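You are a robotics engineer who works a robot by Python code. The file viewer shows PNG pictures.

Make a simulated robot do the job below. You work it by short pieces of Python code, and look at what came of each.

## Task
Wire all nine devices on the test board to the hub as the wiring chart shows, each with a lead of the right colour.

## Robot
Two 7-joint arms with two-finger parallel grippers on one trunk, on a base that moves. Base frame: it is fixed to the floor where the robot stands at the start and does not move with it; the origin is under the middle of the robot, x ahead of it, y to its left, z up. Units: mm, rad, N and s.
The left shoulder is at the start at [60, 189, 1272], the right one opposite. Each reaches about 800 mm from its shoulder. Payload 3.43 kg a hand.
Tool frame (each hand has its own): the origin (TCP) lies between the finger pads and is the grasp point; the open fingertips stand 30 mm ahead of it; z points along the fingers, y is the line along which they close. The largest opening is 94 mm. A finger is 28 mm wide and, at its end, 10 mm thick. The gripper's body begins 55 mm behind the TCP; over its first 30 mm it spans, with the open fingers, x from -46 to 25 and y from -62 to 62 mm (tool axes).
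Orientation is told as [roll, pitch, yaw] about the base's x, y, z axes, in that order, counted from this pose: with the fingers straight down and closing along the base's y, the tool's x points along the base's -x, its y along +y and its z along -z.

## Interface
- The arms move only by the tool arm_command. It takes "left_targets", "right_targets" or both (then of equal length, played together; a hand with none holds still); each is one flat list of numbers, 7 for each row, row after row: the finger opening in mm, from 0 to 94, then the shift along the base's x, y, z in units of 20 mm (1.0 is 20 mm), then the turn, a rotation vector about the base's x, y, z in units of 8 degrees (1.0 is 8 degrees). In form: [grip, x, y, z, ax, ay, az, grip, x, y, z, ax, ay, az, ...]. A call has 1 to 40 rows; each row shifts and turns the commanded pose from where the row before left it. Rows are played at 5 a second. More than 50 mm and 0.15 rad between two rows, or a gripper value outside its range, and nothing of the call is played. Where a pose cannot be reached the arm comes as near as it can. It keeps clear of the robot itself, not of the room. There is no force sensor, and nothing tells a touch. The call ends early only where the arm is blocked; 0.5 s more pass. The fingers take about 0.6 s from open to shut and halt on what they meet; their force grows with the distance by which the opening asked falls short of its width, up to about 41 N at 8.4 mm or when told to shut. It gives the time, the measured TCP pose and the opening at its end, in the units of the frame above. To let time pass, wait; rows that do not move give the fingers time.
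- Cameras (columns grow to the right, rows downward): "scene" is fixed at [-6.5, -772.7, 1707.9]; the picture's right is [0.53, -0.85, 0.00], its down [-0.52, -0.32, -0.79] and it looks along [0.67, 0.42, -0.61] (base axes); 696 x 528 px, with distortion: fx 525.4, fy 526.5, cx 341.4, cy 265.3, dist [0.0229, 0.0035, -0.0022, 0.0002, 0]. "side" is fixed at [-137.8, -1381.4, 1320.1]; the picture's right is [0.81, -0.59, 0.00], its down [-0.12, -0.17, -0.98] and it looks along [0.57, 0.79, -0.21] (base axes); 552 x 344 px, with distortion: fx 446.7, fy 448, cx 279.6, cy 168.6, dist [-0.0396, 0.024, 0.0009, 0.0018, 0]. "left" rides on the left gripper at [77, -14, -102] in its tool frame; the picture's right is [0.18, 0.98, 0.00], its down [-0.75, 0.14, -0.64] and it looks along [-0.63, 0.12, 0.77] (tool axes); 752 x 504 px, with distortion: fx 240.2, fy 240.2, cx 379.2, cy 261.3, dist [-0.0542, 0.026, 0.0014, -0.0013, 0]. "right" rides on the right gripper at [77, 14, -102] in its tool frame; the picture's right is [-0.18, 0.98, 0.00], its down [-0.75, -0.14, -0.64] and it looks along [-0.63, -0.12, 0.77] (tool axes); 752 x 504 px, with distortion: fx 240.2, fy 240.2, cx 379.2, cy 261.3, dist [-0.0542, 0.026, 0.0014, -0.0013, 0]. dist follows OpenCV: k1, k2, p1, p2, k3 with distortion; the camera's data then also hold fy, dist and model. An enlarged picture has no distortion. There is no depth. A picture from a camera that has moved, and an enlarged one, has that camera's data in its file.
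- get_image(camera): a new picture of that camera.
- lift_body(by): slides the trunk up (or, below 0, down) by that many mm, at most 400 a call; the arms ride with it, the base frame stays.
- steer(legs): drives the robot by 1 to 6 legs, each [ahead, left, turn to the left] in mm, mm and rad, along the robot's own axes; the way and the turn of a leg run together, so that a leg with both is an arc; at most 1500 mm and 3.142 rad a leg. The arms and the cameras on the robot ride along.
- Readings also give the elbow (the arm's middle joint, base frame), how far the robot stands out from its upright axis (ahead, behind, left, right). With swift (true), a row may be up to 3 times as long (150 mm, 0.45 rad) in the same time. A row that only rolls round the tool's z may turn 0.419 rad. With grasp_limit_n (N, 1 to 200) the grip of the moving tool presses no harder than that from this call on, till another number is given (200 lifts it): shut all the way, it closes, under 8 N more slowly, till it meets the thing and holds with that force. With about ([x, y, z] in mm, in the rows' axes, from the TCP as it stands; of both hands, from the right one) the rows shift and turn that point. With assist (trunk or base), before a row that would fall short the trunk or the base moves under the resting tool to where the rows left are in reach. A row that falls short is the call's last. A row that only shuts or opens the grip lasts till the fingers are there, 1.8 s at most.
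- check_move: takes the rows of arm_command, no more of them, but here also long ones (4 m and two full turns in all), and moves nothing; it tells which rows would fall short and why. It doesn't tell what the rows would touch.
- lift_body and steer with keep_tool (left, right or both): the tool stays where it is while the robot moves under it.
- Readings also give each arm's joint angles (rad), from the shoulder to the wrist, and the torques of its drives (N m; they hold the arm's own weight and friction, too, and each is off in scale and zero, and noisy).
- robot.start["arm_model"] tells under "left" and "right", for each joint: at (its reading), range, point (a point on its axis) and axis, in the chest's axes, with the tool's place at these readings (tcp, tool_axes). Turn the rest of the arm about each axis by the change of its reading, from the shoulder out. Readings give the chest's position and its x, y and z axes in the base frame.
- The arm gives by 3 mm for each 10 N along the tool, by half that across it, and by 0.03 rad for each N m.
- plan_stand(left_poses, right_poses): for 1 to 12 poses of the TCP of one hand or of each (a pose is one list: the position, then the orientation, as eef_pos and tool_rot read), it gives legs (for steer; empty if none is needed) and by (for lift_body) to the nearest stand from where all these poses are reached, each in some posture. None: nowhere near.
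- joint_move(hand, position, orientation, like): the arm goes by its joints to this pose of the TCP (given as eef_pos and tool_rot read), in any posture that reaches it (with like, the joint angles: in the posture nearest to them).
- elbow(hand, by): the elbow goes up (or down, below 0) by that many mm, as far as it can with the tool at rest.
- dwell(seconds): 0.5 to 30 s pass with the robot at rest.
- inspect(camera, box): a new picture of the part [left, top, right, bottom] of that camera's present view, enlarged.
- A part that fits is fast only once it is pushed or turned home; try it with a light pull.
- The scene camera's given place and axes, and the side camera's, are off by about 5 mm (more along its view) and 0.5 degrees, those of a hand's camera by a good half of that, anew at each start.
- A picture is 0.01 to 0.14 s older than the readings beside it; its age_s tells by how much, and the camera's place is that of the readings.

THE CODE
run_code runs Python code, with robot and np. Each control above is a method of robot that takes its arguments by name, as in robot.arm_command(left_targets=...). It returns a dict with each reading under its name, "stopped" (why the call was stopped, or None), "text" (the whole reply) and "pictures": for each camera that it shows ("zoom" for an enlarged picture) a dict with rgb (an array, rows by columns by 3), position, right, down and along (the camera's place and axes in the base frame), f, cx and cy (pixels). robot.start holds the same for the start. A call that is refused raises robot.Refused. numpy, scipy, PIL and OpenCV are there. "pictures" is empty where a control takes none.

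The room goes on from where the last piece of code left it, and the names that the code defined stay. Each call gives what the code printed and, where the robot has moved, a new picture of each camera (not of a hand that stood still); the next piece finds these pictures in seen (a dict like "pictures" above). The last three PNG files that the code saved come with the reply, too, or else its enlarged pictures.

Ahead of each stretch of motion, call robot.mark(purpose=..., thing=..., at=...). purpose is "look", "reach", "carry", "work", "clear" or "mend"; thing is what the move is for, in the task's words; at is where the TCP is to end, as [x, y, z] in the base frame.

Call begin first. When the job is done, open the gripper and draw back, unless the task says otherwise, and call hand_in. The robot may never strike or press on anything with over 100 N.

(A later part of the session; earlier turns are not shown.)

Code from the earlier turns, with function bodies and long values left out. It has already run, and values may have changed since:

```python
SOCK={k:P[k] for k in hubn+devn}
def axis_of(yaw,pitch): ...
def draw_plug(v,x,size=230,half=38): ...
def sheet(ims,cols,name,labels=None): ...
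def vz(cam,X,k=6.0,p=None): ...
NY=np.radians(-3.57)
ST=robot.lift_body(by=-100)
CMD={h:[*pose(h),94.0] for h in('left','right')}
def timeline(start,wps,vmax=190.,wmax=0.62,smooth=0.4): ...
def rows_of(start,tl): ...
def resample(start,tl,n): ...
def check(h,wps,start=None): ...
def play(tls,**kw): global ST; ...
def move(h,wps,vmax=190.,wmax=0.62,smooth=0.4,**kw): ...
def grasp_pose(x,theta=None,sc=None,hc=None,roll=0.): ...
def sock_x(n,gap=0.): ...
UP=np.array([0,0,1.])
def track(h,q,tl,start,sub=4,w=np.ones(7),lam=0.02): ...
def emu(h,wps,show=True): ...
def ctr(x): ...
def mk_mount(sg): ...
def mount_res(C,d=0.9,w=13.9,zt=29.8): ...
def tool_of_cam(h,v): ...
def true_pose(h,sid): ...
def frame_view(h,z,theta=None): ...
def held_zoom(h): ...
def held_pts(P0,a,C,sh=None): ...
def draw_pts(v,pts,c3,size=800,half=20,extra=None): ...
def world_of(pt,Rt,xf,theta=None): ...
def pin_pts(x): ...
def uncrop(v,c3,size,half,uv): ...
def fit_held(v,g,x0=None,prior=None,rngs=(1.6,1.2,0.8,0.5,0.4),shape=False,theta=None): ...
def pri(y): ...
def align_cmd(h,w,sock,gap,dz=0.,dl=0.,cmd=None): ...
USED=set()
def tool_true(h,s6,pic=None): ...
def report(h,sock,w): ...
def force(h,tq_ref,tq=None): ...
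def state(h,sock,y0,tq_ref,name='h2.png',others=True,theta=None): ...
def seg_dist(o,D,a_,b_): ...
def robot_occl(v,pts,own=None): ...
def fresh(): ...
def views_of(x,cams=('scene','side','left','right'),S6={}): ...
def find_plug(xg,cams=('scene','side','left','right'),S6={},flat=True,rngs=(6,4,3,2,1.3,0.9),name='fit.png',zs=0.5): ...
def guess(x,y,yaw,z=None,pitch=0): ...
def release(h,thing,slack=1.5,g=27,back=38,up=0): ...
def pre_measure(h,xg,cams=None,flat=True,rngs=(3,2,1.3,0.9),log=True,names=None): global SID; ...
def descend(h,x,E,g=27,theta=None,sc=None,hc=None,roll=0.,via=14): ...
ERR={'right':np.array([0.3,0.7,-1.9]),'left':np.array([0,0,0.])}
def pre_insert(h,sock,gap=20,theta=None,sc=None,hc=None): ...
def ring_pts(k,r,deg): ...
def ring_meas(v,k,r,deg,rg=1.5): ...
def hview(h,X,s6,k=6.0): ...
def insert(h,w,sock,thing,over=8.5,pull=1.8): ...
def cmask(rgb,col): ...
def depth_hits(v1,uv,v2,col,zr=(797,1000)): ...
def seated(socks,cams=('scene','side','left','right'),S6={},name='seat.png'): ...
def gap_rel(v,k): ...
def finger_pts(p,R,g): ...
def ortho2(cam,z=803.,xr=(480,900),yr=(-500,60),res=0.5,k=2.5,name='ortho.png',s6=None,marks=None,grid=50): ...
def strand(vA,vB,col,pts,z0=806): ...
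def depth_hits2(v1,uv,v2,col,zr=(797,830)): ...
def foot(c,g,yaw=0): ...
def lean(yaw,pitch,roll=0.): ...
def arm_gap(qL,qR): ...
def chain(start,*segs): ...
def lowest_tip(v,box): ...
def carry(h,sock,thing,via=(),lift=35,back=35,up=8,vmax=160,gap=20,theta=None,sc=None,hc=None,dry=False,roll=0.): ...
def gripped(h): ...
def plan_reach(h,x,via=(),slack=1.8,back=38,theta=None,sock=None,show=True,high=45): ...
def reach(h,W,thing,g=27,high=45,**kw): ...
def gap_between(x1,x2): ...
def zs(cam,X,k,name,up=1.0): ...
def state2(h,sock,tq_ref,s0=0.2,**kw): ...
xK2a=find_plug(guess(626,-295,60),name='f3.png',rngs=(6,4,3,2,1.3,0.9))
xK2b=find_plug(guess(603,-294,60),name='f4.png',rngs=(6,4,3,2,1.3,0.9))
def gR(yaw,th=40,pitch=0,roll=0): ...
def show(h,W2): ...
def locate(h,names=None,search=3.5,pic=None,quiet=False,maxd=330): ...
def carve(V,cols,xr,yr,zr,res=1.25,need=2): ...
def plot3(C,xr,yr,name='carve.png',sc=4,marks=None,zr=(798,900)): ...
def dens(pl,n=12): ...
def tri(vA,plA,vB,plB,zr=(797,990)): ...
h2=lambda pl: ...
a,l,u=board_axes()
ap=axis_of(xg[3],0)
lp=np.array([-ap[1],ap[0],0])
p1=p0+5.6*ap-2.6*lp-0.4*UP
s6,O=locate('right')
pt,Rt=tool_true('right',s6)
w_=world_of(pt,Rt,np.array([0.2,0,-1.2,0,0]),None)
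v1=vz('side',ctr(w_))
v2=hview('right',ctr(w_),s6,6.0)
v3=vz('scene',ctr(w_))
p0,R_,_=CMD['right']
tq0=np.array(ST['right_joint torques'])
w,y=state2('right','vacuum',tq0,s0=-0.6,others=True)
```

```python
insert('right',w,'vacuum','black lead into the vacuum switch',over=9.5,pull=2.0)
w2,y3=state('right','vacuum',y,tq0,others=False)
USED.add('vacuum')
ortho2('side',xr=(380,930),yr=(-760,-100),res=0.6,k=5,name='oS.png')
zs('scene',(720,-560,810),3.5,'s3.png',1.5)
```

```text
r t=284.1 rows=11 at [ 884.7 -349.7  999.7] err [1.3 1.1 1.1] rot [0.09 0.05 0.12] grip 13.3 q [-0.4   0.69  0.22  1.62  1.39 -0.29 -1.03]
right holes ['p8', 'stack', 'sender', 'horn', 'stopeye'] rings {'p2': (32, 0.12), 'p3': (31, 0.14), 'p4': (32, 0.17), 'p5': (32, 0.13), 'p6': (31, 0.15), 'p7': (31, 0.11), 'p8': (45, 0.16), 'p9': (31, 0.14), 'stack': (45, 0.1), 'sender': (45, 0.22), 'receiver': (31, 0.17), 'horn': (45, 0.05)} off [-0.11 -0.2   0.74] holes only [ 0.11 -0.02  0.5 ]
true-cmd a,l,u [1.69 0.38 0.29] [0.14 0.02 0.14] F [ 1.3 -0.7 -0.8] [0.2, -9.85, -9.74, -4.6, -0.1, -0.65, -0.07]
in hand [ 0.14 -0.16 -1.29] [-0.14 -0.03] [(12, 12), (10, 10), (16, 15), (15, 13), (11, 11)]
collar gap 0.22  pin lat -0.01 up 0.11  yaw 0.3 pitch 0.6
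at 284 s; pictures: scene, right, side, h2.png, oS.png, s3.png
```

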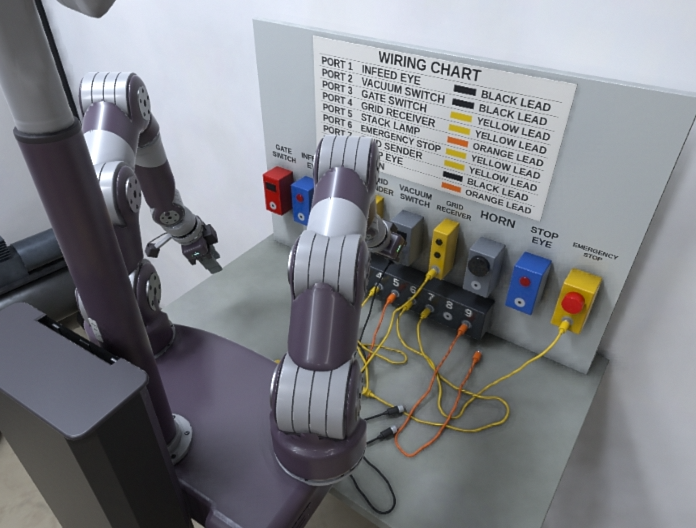

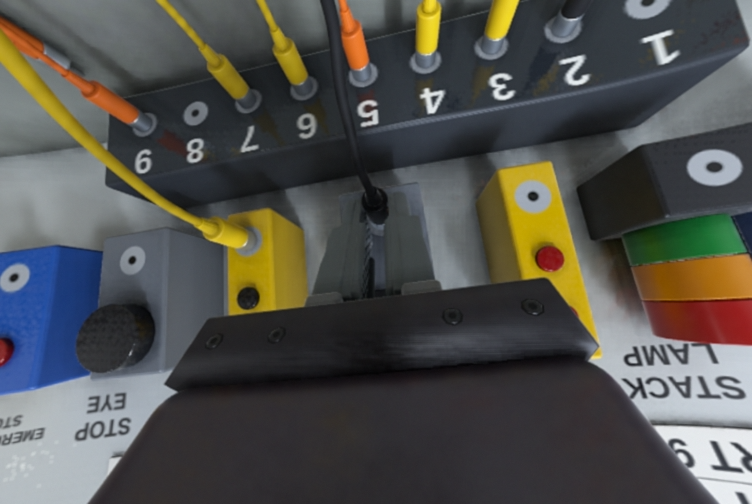

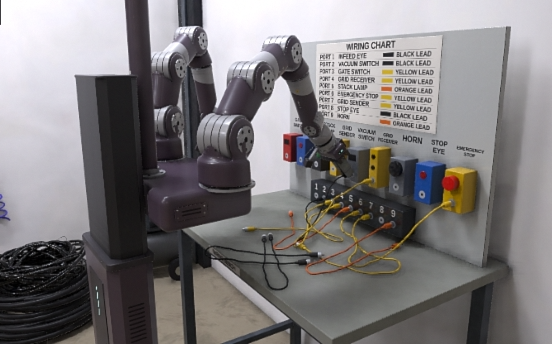

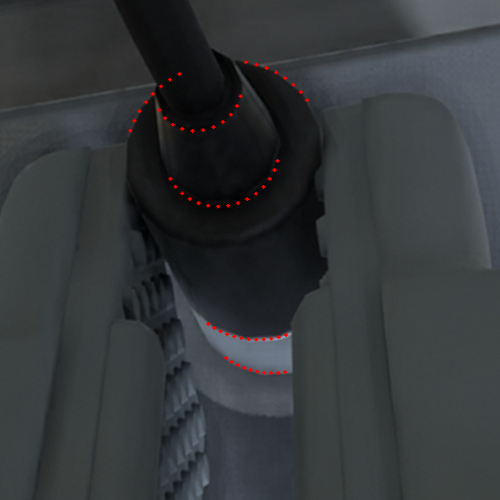

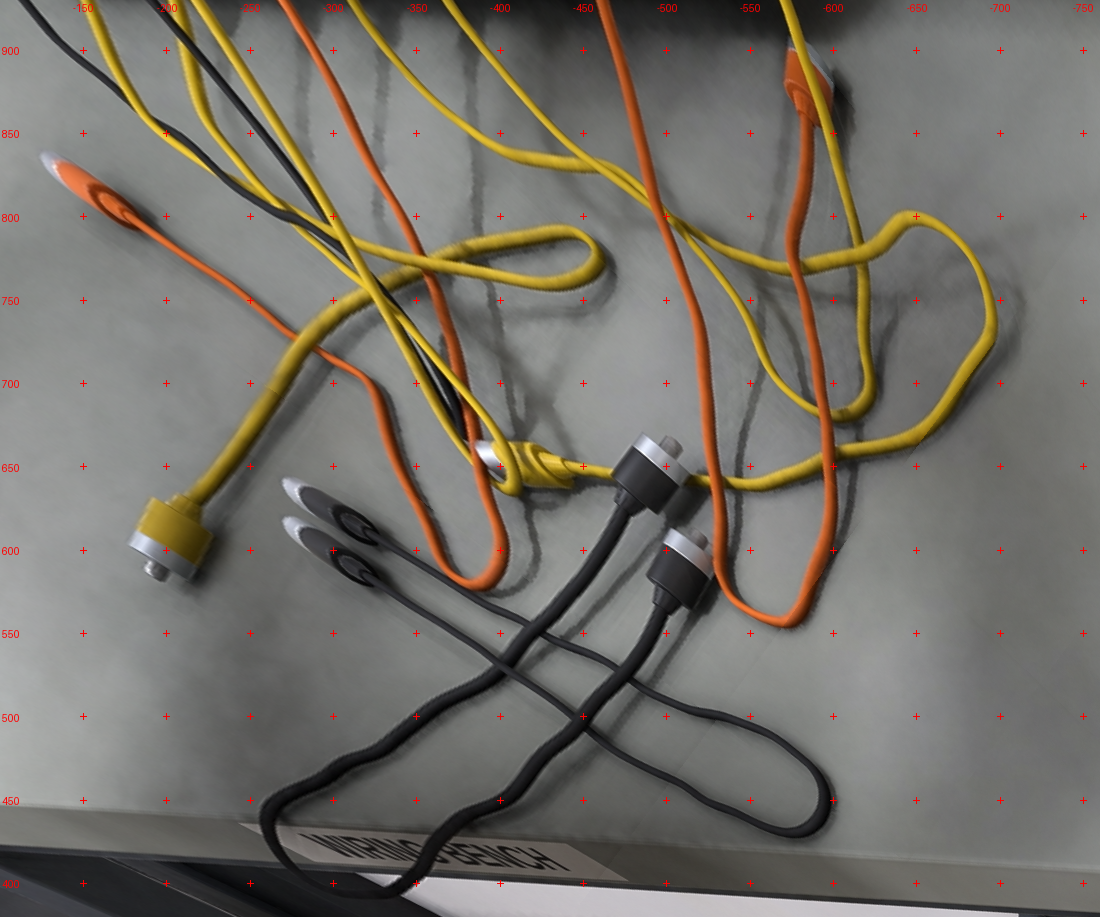

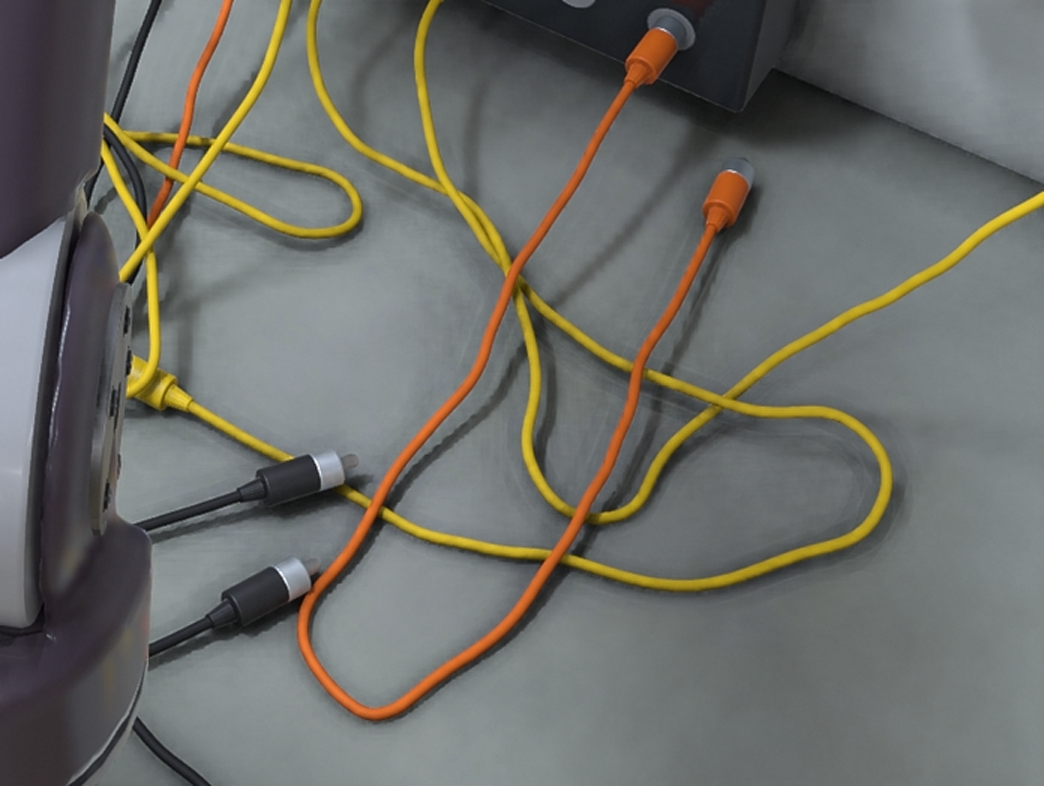

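```python
xK1b=find_plug(guess(603,-517,-25),cams=('scene','side'),name='f1.png',rngs=(8,6,4,3,2,1.3,0.9))
xK1a=find_plug(guess(655,-497,-28),cams=('scene','side'),name='f2.png',rngs=(8,6,4,3,2,1.3,0.9))
pc,Rc,_=CMD['right']
WR=[dict(p=pc+1.2*a-38*Rc[:,2],R=Rc),dict(p=np.array([800,-470,1045.]),R=gR(15,48)),dict(p=np.array([750,-640,1020.]),R=gR(45,45))]
show('right',WR)
pg,Rg=grasp_pose(xK1b); pg=pg-ERR['left']
WL=[dict(p=np.array([640,-250,950.]),R=gR(-32,40)),dict(p=np.array([595,-440,925.]),R=gR(-28,40)),dict(p=pg+45*UP,R=Rg)]
HL=[dict(p=pg+50*UP,R=Rg),dict(p=np.array([565,-440,960.]),R=gR(-15,25)),dict(p=np.array([560,-290,990.]),R=gR(5,20)),dict(p=np.array([575,-120,945.]),R=gR(25,25))]
show('left',WL+[dict(p=pg,R=Rg)]+HL)
```

```text
plug front [ 598.68 -520.79  805.43] centre [ 584.65 -513.11  805.51] yaw/pitch [-28.72  -0.26] (51, 0.9) ['side']
plug front [ 651.17 -486.76  801.01] centre [ 637.48 -493.11  806.34] yaw/pitch [ 24.91 -19.43] (88, 0.7) ['scene', 'side']
every row is in reach
    [-0.42  0.6   0.22  1.72  1.42 -0.31 -1.04  0.15  0.  ] phi 145
    [-0.01 -0.06  0.98  1.7  -0.57 -0.35  0.37  0.    0.  ] phi 150
    [ 0.66  0.4   0.55  1.68 -1.94 -0.85  0.71  0.    0.  ] phi 150
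arm gap [241, 288, 326]
[ 860. -350. 1027.] cam [ 736. -329. 1055.] wrist [ 730. -342. 1179.]
[ 800. -470. 1045.] cam [ 673. -489. 1056.] wrist [ 656. -508. 1179.]
[ 750. -640. 1020.] cam [ 651. -720. 1038.] wrist [ 650. -740. 1161.]
left hand would fall short: row 2, 3, 4, 5, 6, 7, 8 (row 2: the arm would meet the robot's body; short by 25.0 mm and 0.0 rad; the last pose is in reach with the trunk moved by 50.0 mm; with assist the robot looks for a place from which the rows are in reach)
    [-0.25 -0.03  1.1   2.09 -0.3  -0.71 -0.    0.    0.  ] phi 181
    [-1.09  0.28  0.95  1.78  0.71 -0.59 -0.14  0.    0.  ] phi 172
    [-1.25  0.56  0.87  1.56  0.91 -0.58 -0.2   0.    0.  ] phi 171
    [-1.25  0.7   0.9   1.43  0.85 -0.62 -0.13  0.    0.  ] phi 174
    [-1.25  0.54  0.86  1.57  0.92 -0.58 -0.21  0.    0.  ] phi 170
    [-1.14  0.41  0.44  2.02  1.52 -0.33 -0.69  0.01  0.  ] phi 164
    [-0.86  0.07  0.54  2.35  1.49 -0.28 -0.57  0.    0.  ] phi 169
    [-0.15 -0.31  1.19  2.2   0.67 -0.39 -0.09  0.    0.  ] phi 176
arm gap [121, 33, -7, -9, -5, 0, 84, 190]
[ 640. -250.  950.] cam [ 527. -196.  979.] wrist [ 531. -182. 1103.]
[ 595. -440.  925.] cam [ 478. -394.  954.] wrist [ 481. -380. 1078.]
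[ 569. -504.  877.] cam [ 453. -457.  907.] wrist [ 457. -443. 1031.]
[ 569. -504.  832.] cam [ 453. -457.  862.] wrist [ 457. -443.  986.]
[ 569. -504.  882.] cam [ 453. -457.  912.] wrist [ 457. -443. 1036.]
[ 565. -440.  960.] cam [ 452. -424. 1020.] wrist [ 483. -418. 1141.]
[ 560. -290.  990.] cam [ 454. -313. 1060.] wrist [ 492. -296. 1178.]
[ 575. -120.  945.] cam [ 479. -180. 1005.] wrist [ 498. -156. 1126.]
at 284 s; pictures: scene, side, f1.png, f2.png
```

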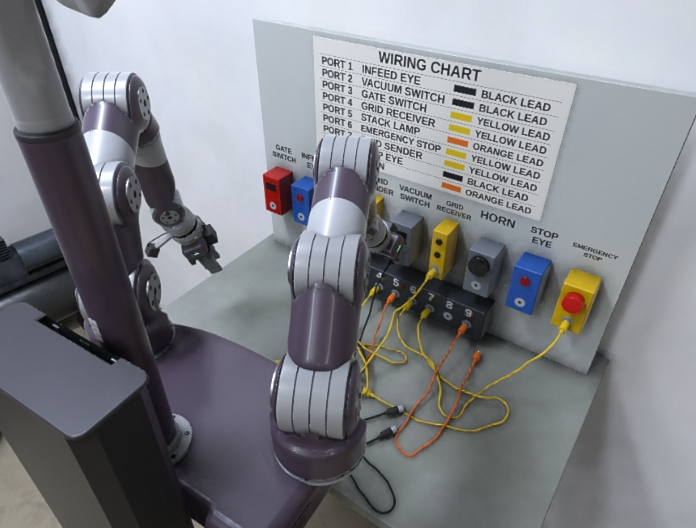

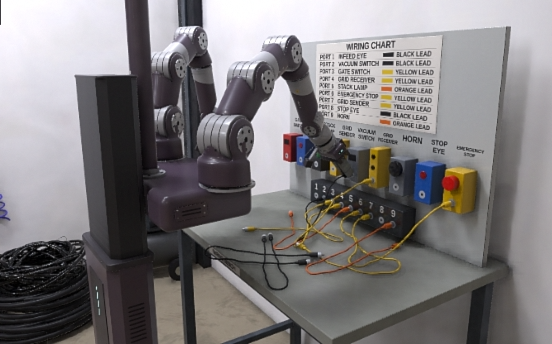

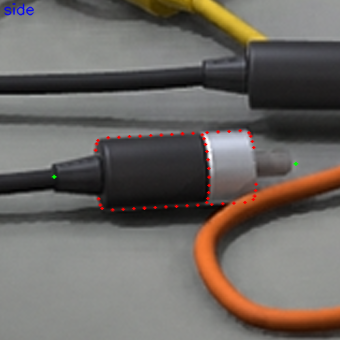

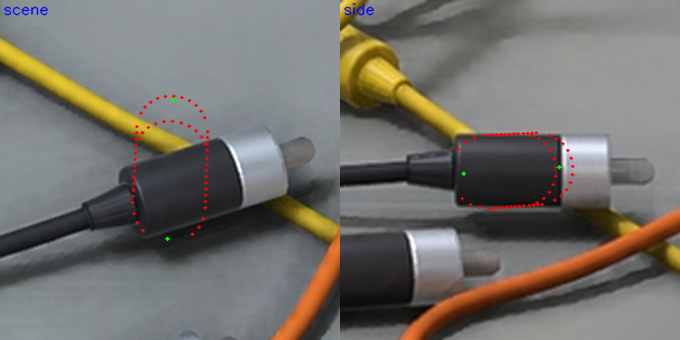

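```python
def check2(WL,WR):
    n=max(len(WL),len(WR)); A={}
    for h,W_ in(('left',WL),('right',WR)):
        tl=[(np.array(w['p'],float),w['R'],CMD[h][2]) for w in W_] or [tuple(CMD[h])]; tl+=[tl[-1]]*(n-len(tl))
        A[h+'_targets']=[float(v) for v in rows_of(CMD[h],tl).ravel()]
    return robot.check_move(**A)['text']
stay=[dict(p=CMD['left'][0],R=CMD['left'][1])]*3
print(check2(stay+WL+[dict(p=pg,R=Rg)]+HL,WR))
for th in(40,35,30,25):
    pg_,Rg_=grasp_pose(xK1b,np.radians(th))
    print(th,check2(stay+[dict(p=np.array([660,-250,950.]),R=gR(-32,th)),dict(p=np.array([630,-470,900.]),R=gR(-28,th)),dict(p=pg_+30*UP,R=Rg_),dict(p=pg_,R=Rg_)],WR))
xK1a=find_plug(guess(652,-503,-36,z=809,pitch=3),cams=('scene','side'),name='f2.png',flat=False,rngs=(6,4,3,2,1.3,0.9))
print({k:v for k,v in ST.items() if 'chest' in k or 'stand' in k or 'out' in k})
```

```text
left hand would fall short: row 5, 6, 7, 8, 9, 10, 11 (row 5: the arm would meet the robot's body; short by 19.0 mm and 0.0 rad; the last pose is in reach with the trunk moved by 50.0 mm; with assist the robot looks for a place from which the rows are in reach)
40 left hand would fall short: row 6, 7 (row 6: the arm would meet the robot's body; short by 50.0 mm and 0.0 rad; the last pose is in reach with the trunk moved by -600.0 mm; with assist the robot looks for a place from which the rows are in reach)
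35 left hand would fall short: row 6, 7 (row 6: the arm would meet the robot's body; short by 31.0 mm and 0.0 rad; the last pose is in reach with the trunk moved by -600.0 mm; with assist the robot looks for a place from which the rows are in reach)
30 left hand would fall short: row 6, 7 (row 6: the arm would meet the robot's body; short by 10.0 mm and 0.0 rad; the last pose is in reach with the trunk moved by -600.0 mm; with assist the robot looks for a place from which the rows are in reach)
25 every row is in reach
plug front [ 648.04 -511.4   809.61] centre [ 635.51 -501.45  809.62] yaw/pitch [-38.47  -0.03] (102, 0.84) ['scene', 'side']
{"right joints allow a turn about the tool's z of": [5.236, -2.094], 'stands out': [623.0, 250.0, 412.0, 273.0], 'chest position': [294.2, -322.0, 1169.2], 'chest axes': [[1.0, -0.0016, -0.0018], [0.0016, 1.0, -0.0012], [0.0018, 0.0012, 1.0]]}
at 284 s; pictures: scene, side, f2.png
```

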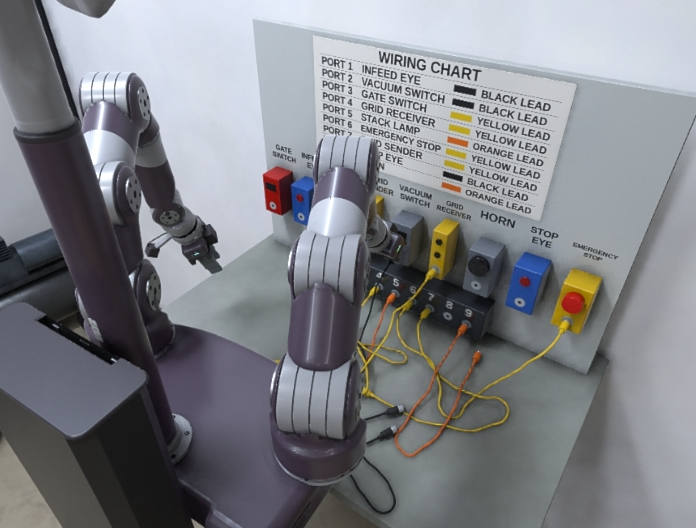

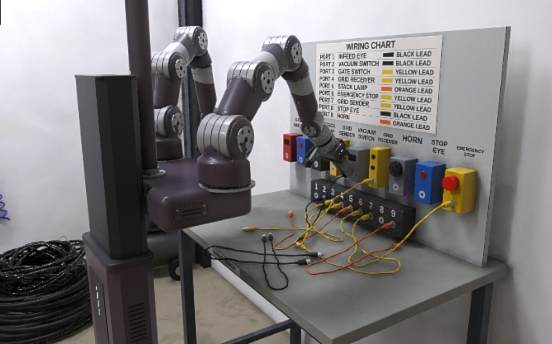

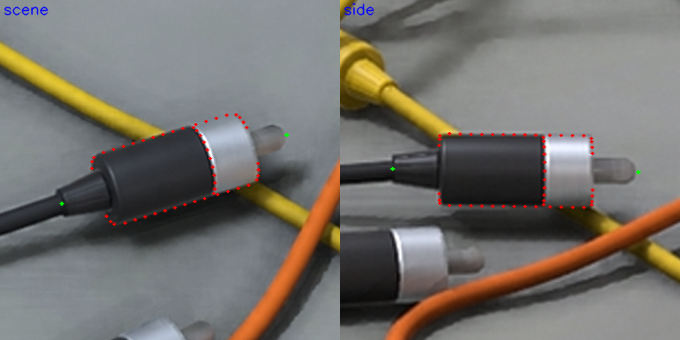

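```python
xK2b=find_plug(xK2b,cams=('side','left'),name='f1.png',rngs=(3,2,1.3,0.9))
stayR=lambda n:[dict(p=CMD['right'][0],R=CMD['right'][1])]*n
for th in(40,37,34):
    pg_,Rg_=grasp_pose(xK2b,np.radians(th))
    print('K2b',th,np.round(pg_-200*Rg_[:,2]),check('right',WR+[dict(p=np.array([640,-420,930.]),R=gR(55,th)),dict(p=pg_+45*UP,R=Rg_),dict(p=pg_,R=Rg_)]))
    pg_,Rg_=grasp_pose(xK1a,np.radians(th))
    print('K1a',th,np.round(pg_-200*Rg_[:,2]),check2(stay+[dict(p=np.array([660,-250,950.]),R=gR(-32,th)),dict(p=np.array([640,-440,920.]),R=gR(-35,th)),dict(p=pg_+45*UP,R=Rg_),dict(p=pg_,R=Rg_)],WR))
for th in(28,26,24):
    pg_,Rg_=grasp_pose(xK1b,np.radians(th),sc=-28)
    print('K1b',th,np.round(pg_-200*Rg_[:,2]),check2(stay+[dict(p=np.array([660,-250,950.]),R=gR(-32,th)),dict(p=np.array([610,-470,900.]),R=gR(-28,th)),dict(p=pg_+45*UP,R=Rg_),dict(p=pg_,R=Rg_)],WR))
```

```text
plug front [ 603.99 -293.02  806.3 ] centre [ 594.82 -306.13  806.38] yaw/pitch [55.06 -0.3 ] (103, 0.75) ['side', 'left']
K2b 40 [ 511. -426.  986.] every row is in reach
K1a 40 [ 521. -410.  989.] every row is in reach
K2b 37 [ 517. -417.  993.] every row is in reach
K1a 37 [ 529. -416.  996.] every row is in reach
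K2b 34 [ 523. -409.  999.] every row is in reach
K1a 34 [ 537. -423. 1002.] every row is in reach
K1b 28 [ 491. -462. 1009.] left hand would fall short: row 7 (row 7: the arm would meet the robot's body; short by 39.0 mm and 0.0 rad; the last pose is in reach with the trunk moved by -600.0 mm; with assist the robot looks for a place from which the rows are in reach)
K1b 26 [ 498. -465. 1013.] every row is in reach
K1b 24 [ 504. -469. 1016.] every row is in reach
at 284 s; pictures: scene, side, f1.png
```

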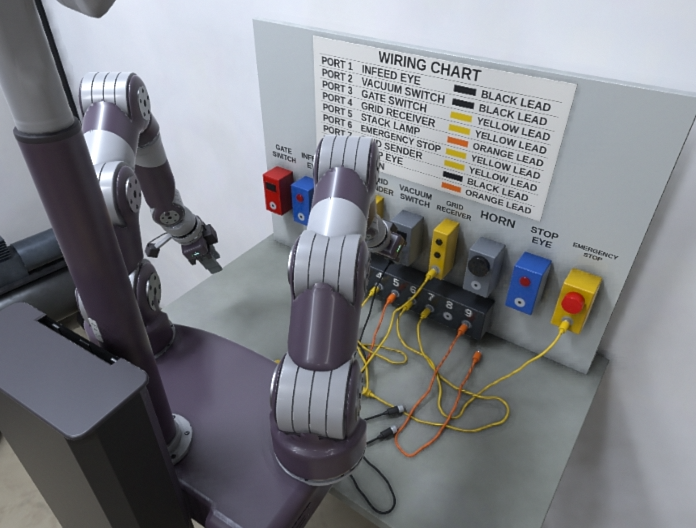

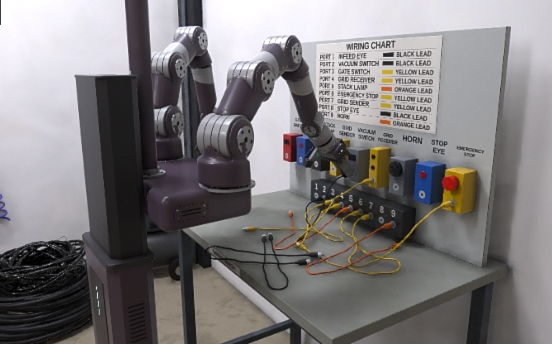

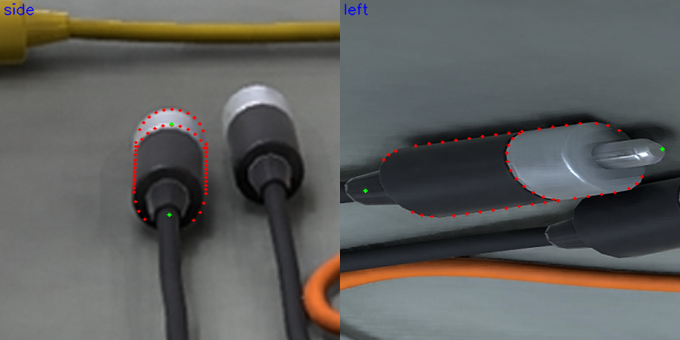

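```python
TH1=np.radians(26); SC1=-28.
pg,Rg=grasp_pose(xK1b,TH1,SC1); pg=pg-ERR['left']
WL=[dict(p=np.array([665,-200,950.]),R=gR(-34,38),g=24),dict(p=np.array([615,-430,905.]),R=gR(-29,31)),dict(p=pg+40*UP,R=Rg,v=120)]
HL=[dict(p=pg+30*UP+np.array([6,0,0]),R=Rg),dict(p=np.array([603,-440,955.]),R=gR(-20,26)),dict(p=np.array([605,-290,975.]),R=gR(0,28)),dict(p=np.array([610,-130,940.]),R=gR(15,32))]
WR=[dict(p=pc+1.2*a-38*Rc[:,2],R=Rc),dict(p=np.array([800,-470,1040.]),R=gR(15,48)),dict(p=np.array([745,-630,1000.]),R=gR(42,45))]
p1_,R1_=grasp_pose(sock_x('p1',20),TH1,SC1)
P1=[dict(p=np.array([740,-125,950.]),R=gR(8,32)),dict(p=p1_-40*a+15*UP,R=R1_),dict(p=p1_,R=R1_),dict(p=p1_+29*a,R=R1_)]
print(check2(stay+WL+[dict(p=pg,R=Rg)]+HL+P1,WR)); o=emu('left',WL+[dict(p=pg,R=Rg)]+HL+P1)
def gaps(tlL,tlR,stL=None,stR=None,qL=None,qR=None):
    stL=stL or CMD['left']; stR=stR or CMD['right']; n=max(len(tlL),len(tlR))
    oL=track('left',ST['left_joint angles'] if qL is None else qL,resample(stL,tlL,n),stL); oR=track('right',ST['right_joint angles'] if qR is None else qR,resample(stR,tlR,n),stR)
    return [round(arm_gap(x_[:7],y_[:7])) for x_,y_ in zip(oL,oR)],oL,oR
stR=[WR[0]['p'],Rc,27.]; tlR=timeline(stR,WR[1:]); tlL=timeline(CMD['left'],WL); print(len(tlR),len(tlL))
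tlR+= [tlR[-1]]*(len(tlL)-len(tlR))
g_,oL,oR=gaps(tlL,tlR,stR=stR,qR=emu('right',WR[:1],False)[-1][:7]); print(g_); print(np.round(oL[:,5],2),np.round(oR[:,5],2))
```

```text
every row is in reach
    [ 0.02  0.11  0.93  2.09 -0.63 -0.65  0.01  0.    0.  ] phi 179
    [-0.96  0.4   0.8   1.78  0.6  -0.41 -0.17  0.    0.  ] phi 171
    [-1.16  0.73  0.49  1.7   1.1  -0.3  -0.47  0.    0.  ] phi 167
    [-1.16  0.81  0.58  1.57  0.99 -0.32 -0.36  0.    0.  ] phi 170
    [-1.14  0.75  0.51  1.66  1.07 -0.3  -0.45  0.1   0.  ] phi 167
    [-1.02  0.48  0.38  2.01  1.25 -0.29 -0.62  0.    0.  ] phi 165
    [-0.78  0.09  0.68  2.23  1.   -0.4  -0.24  0.    0.  ] phi 172
    [-0.15 -0.11  1.12  2.19  0.39 -0.61  0.04  0.    0.  ] phi 183
    [-0.02  0.14  0.92  1.82  0.29 -0.3  -0.14  0.08  0.  ] phi 165
    [-0.04  0.5   0.95  1.17  0.15  0.07 -0.17  0.01  0.  ] phi 150
    [-0.04  0.7   0.82  1.03  0.06  0.14 -0.08  0.    0.  ] phi 146
    [-0.04  0.81  0.73  0.93  0.04  0.23 -0.05  0.    0.  ] phi 141
11 19
[243, 251, 262, 270, 272, 271, 274, 275, 264, 240, 213, 184, 158, 135, 116, 100, 84, 73, 70]
[-0.26 -0.29 -0.35 -0.41 -0.48 -0.56 -0.62 -0.64 -0.63 -0.59 -0.55 -0.5  -0.45 -0.41 -0.38 -0.35 -0.32 -0.31 -0.3 ] [-0.3  -0.27 -0.23 -0.23 -0.36 -0.48 -0.57 -0.65 -0.73 -0.78 -0.8  -0.8  -0.8  -0.8  -0.8  -0.8  -0.8  -0.8  -0.8 ]
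at 284 s; pictures: scene, side
```

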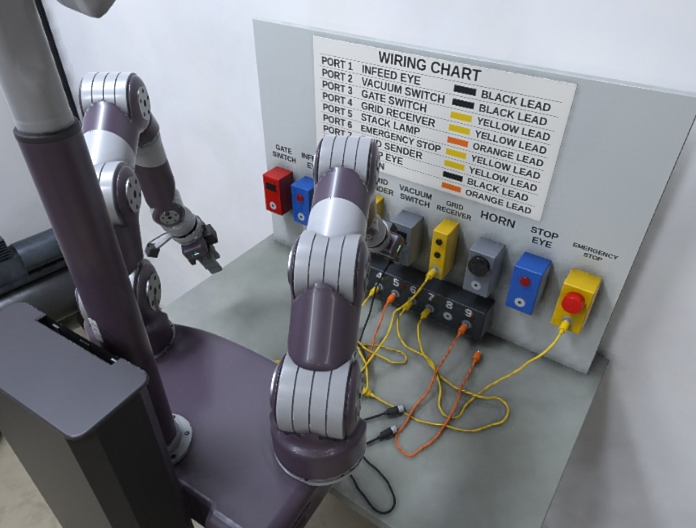

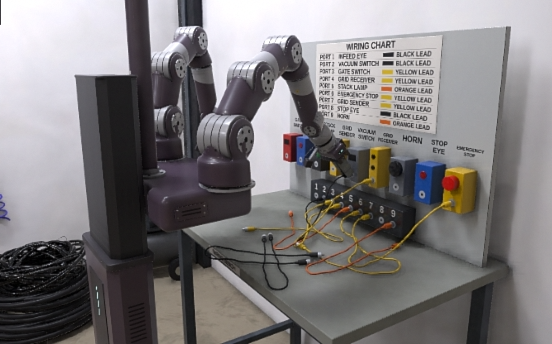

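```python
release('right','black lead in the vacuum switch',slack=1.2)
robot.mark(purpose='reach',thing='black lead',at=[float(v) for v in pg])
tlR=timeline(CMD['right'],WR[1:]); tlL=timeline(CMD['left'],WL); tlR+=[tlR[-1]]*(len(tlL)-len(tlR))
play({'left':tlL,'right':tlR}); fresh()
x,E,s6=pre_measure('left',xK1b,cams=('left','side'))
for k in('vacuum','receiver','estop','p2','p6','p7','p9'):
    vv=vz('side',SOCK[k],6); vv['cam']='side'
    try: print(k,gap_rel(vv,k))
    except Exception as e: print(k,e)
```

```text
r t=285.5 rows=5 at [ 860.6 -350.1 1029.6] err [ 0.7 -0.6  2.1] rot [ 0.09 -0.06  0.12] grip 26.9 q [-0.43  0.59  0.2   1.73  1.44 -0.3  -1.06]
l t=290.4 rows=19 at [ 574.  -508.2  874.1] err [ 0.3 -1.1  0.6] rot [ 0.14  0.26 -0.16] grip 24.2 q [-1.16  0.72  0.47  1.73  1.1  -0.3  -0.48]
r t=290.4 rows=19 at [ 745.2 -630.2 1001. ] err [ 0.2 -0.2  1. ] rot [0.08 0.03 0.25] grip 26.9 q [ 0.64  0.37  0.61  1.71 -1.83 -0.8   0.63]
left holes ['p1', 'sender'] rings {} off [-0.09 -0.47 -0.24] holes only [-0.1  -0.47 -0.28]
true-cmd [ 0.73 -0.67 -1.05] [0.08 0.06 0.04] read-cmd [ 0.26 -1.07  0.63]
plug front [ 598.46 -520.84  806.04] centre [ 584.17 -513.63  805.92] yaw/pitch [-26.77   0.45] (105, 0.75) ['left', 'side']
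vacuum (0.05, [-0.35, 0.04], 43, (51, 0.96), [-0.1, 0.8])
numpy/_core/fromnumeric.py:3860: RuntimeWarning: Mean of empty slice.
  return _methods._mean(a, axis=axis, dtype=dtype,
receiver (0.0, [0.0, 0.0], 0, (0, nan), [0.0, 0.0])
estop (1.39, [-0.42, 0.24], 43, (54, 0.91), [0.6, 1.3])
p2 (0.08, [-0.36, 0.35], 43, (51, 0.84), [-0.1, 0.3])
p6 (0.38, [-0.67, 0.26], 43, (51, 0.96), [-0.2, 0.7])
p7 (0.23, [-0.54, 0.23], 43, (51, 0.98), [-0.1, 0.6])
p9 (0.17, [-0.39, 0.14], 43, (54, 0.96), [-0.6, 0.6])
at 290 s; pictures: scene, right, left, side, fit.png
```

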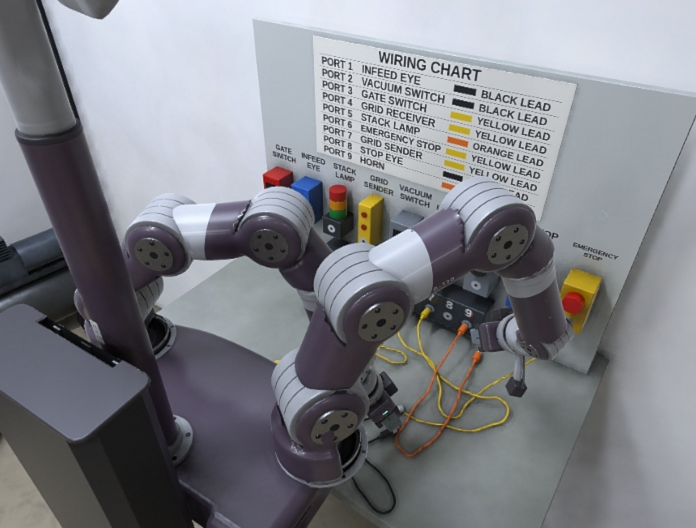

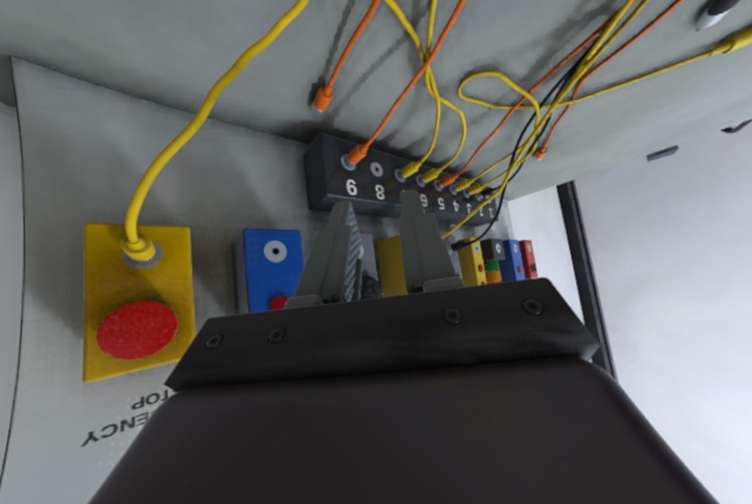

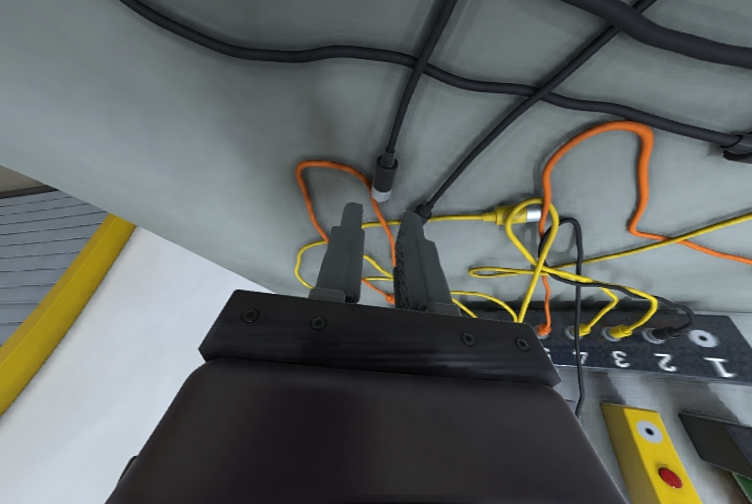

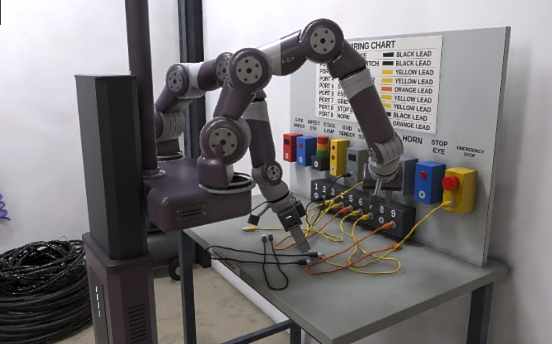

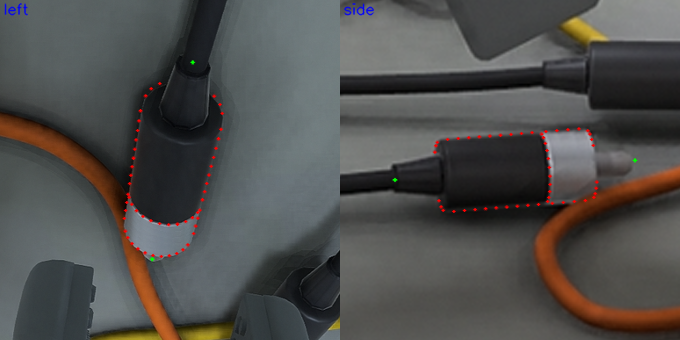

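```python
sR,O=locate('right')
ims=[];lab=[]
for k in('estop','vacuum','p9'):
    for c in('side','scene'):
        vv=vz(c,SOCK[k],6); vv['cam']=c
        ims.append(draw_plug(vv,np.r_[sock_x(k)[:3]+[0,0,300],NY,0],400,20) if False else draw_pts(vv,np.array([SOCK[k]+[0,0,30.]]),SOCK[k]-6*a,420,22)); lab.append(k+' '+c)
        try: print(k,c,gap_rel(vv,k))
        except Exception as e: print(k,c,e)
sheet(ims,3,'seat.png',lab)
```

```text
right holes ['p8', 'infeed', 'stack', 'sender', 'stopeye'] rings {'stopeye': (45, 0.13), 'estop': (29, 0.2)} off [-0.1   0.48 -0.1 ] holes only [-0.12  0.42  0.07]
estop side (1.35, [-0.4, 0.27], 43, (54, 0.89), [0.6, 1.4])
estop scene (0.0, [0.0, 0.0], 0, (0, nan), [0.0, 0.0])
vacuum side (0.09, [-0.34, 0.03], 43, (51, 0.96), [0.0, 0.8])
vacuum scene (0.0, [0.0, 0.0], 0, (0, nan), [0.0, 0.0])
p9 side (0.17, [-0.39, 0.15], 43, (54, 0.96), [-0.6, 0.6])
p9 scene (-0.01, [-0.15, 0.55], 43, (54, 1.0), [-0.3, 1.1])
at 290 s; pictures: seat.png
```

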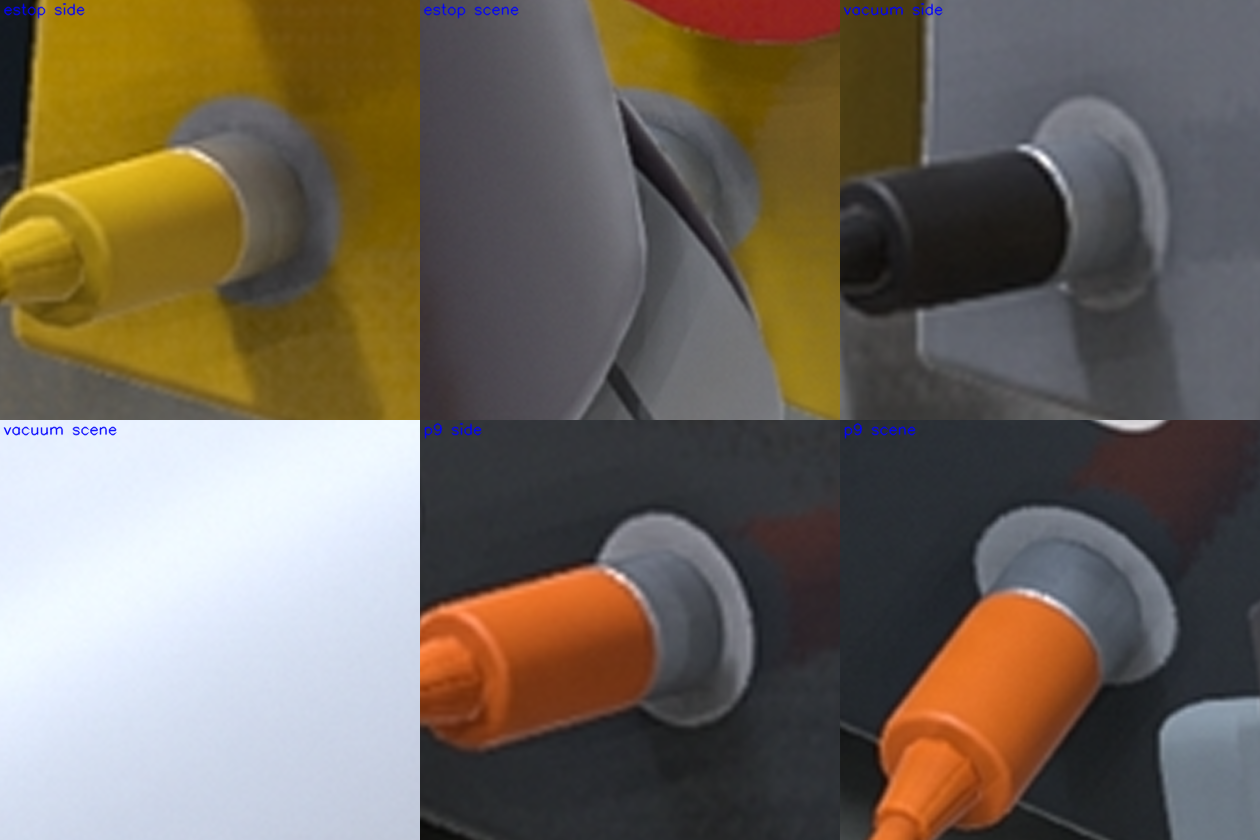

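```python
ERR['left']=np.array([0.5,-0.5,-1.0])
xg=x.copy(); xg[4]=0
descend('left',xg,E,g=24,theta=TH1,sc=SC1)
if gripped('left'):
    HL[0]=dict(p=CMD['left'][0]+30*UP+np.array([4,3,0]),R=CMD['left'][1],v=100)
    print(check('left',HL))
    robot.mark(purpose='carry',thing='black lead to port 1 (lifted off the other black lead first)',at=[float(v) for v in HL[-1]['p']])
    move('left',HL,vmax=160); fresh()
    zs('side',(560,-380,850),3,'s1.png',1.8)
```

```text
l t=292.0 rows=5 at [ 571.8 -507.1  833.2] err [-0.4  0.2 -0.8] rot [-0.32  0.18  0.03] grip 13.2 q [-1.17  0.79  0.57  1.61  1.   -0.34 -0.32]
every row is in reach
l t=295.9 rows=17 at [ 611.5 -129.   942.1] err [1.5 1.  2.1] rot [ 0.04  0.22 -0.33] grip 13.2 q [-0.14 -0.06  1.03  2.25  0.35 -0.63  0.06]
at 296 s; pictures: scene, left, side, s1.png
```

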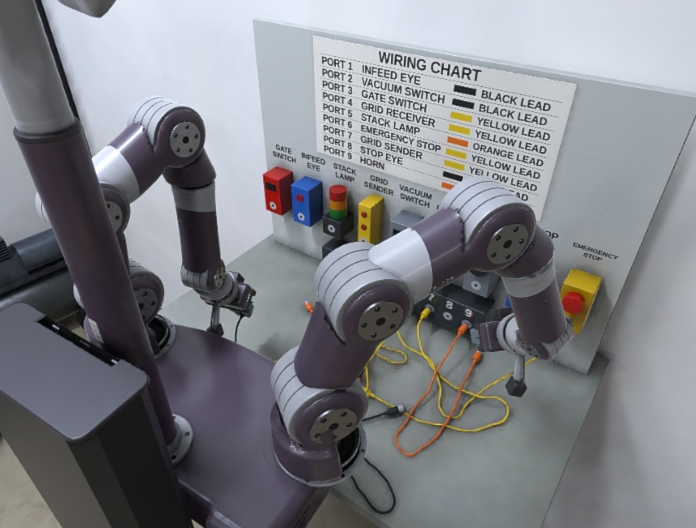

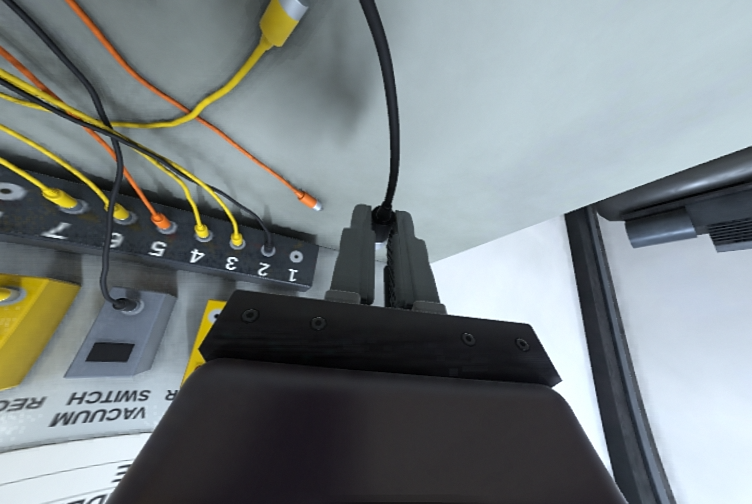

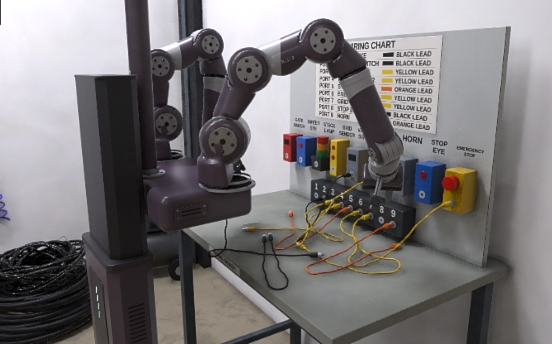

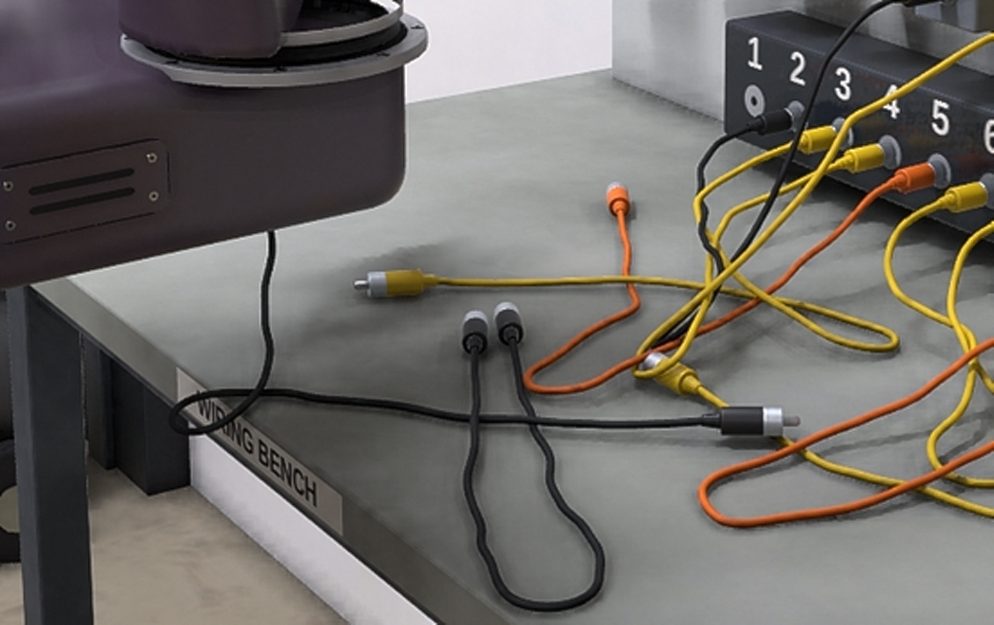

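```python
pg,Rg=grasp_pose(xK2b); pg=pg-ERR['right']; ap=axis_of(xK2b[3],0)
WR=[dict(p=np.array([660,-470,960.]),R=gR(52,42),g=21),dict(p=pg-10*ap+42*UP,R=Rg,v=150)]
HR=[dict(p=pg+35*UP,R=Rg),dict(p=np.array([625,-420,960.]),R=gR(48,36)),dict(p=np.array([655,-560,975.]),R=gR(25,38)),dict(p=np.array([680,-660,950.]),R=gR(5,40))]
show('right',WR+[dict(p=pg,R=Rg)]+HR)
```

```text
every row is in reach
    [ 0.29  0.08  0.99  1.96 -1.32 -0.7   0.17  0.    0.  ] phi 173
    [-0.46  0.07  1.45  1.76 -0.44 -0.81 -0.09  0.    0.  ] phi 188
    [-0.49  0.25  1.5   1.56 -0.4  -0.84 -0.1   0.    0.  ] phi 190
    [-0.49  0.1   1.45  1.71 -0.42 -0.8  -0.08  0.    0.  ] phi 187
    [-0.01 -0.1   1.07  2.09 -0.93 -0.57  0.12  0.    0.  ] phi 175
    [ 0.49 -0.03  0.95  2.08 -1.09 -0.59  0.2   0.    0.  ] phi 172
    [ 0.68  0.11  1.01  1.86 -0.93 -0.59  0.2   0.    0.  ] phi 171
arm gap [267, 142, 150, 136, 213, 263, 274]
[ 660. -470.  960.] cam [ 572. -560.  984.] wrist [ 578. -575. 1109.]
[ 578. -329.  876.] cam [ 495. -423.  905.] wrist [ 505. -434. 1030.]
[ 584. -321.  834.] cam [ 501. -415.  863.] wrist [ 511. -426.  988.]
[ 584. -321.  869.] cam [ 501. -415.  898.] wrist [ 511. -426. 1023.]
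[ 625. -420.  960.] cam [ 533. -501.  997.] wrist [ 546. -507. 1122.]
[ 655. -560.  975.] cam [ 537. -599. 1008.] wrist [ 543. -612. 1133.]
[ 680. -660.  950.] cam [ 555. -657.  979.] wrist [ 552. -671. 1103.]
at 296 s; pictures: scene, side
```

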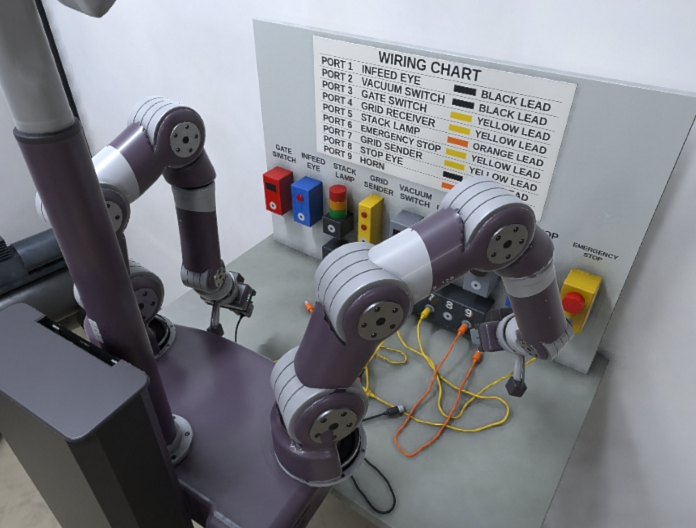

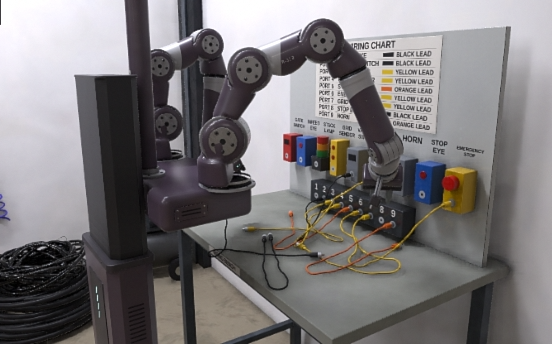

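```python
CMD['right'][2]=19.5
reach('right',WR,'black lead',g=19.5,high=42)
x,E,s6=pre_measure('right',xK2b,cams=('right','side'))
xK2a=find_plug(xK2a,S6={'right':s6},cams=('right','side'),name='f2.png',rngs=(3,2,1.3,0.9))
print(gap_between(x,xK2a))
```

```text
r t=299.6 rows=13 at [ 580.3 -328.7  877.5] err [2.3 0.4 1.8] rot [0.13 0.18 0.19] grip 19.3 q [-0.46  0.07  1.4   1.8  -0.44 -0.81 -0.08]
right holes [] rings {} off [0. 0. 0.] holes only [0. 0. 0.]
true-cmd [2.36 0.38 1.84] [0.22 0.18 0.17] read-cmd [2.27 0.42 1.85]
plug front [ 606.03 -291.62  805.68] centre [ 596.85 -304.72  805.21] yaw/pitch [54.97  1.68] (108, 0.68) ['right', 'side']
plug front [ 627.08 -292.36  806.43] centre [ 619.11 -306.24  806.14] yaw/pitch [60.12  1.04] (108, 0.67) ['right', 'side']
[(11.5, -17.7), (-4.5, -19.1), (-20.4, -20.5), (-30.4, -21.4)]
at 300 s; pictures: scene, right, side, fit.png, f2.png
```

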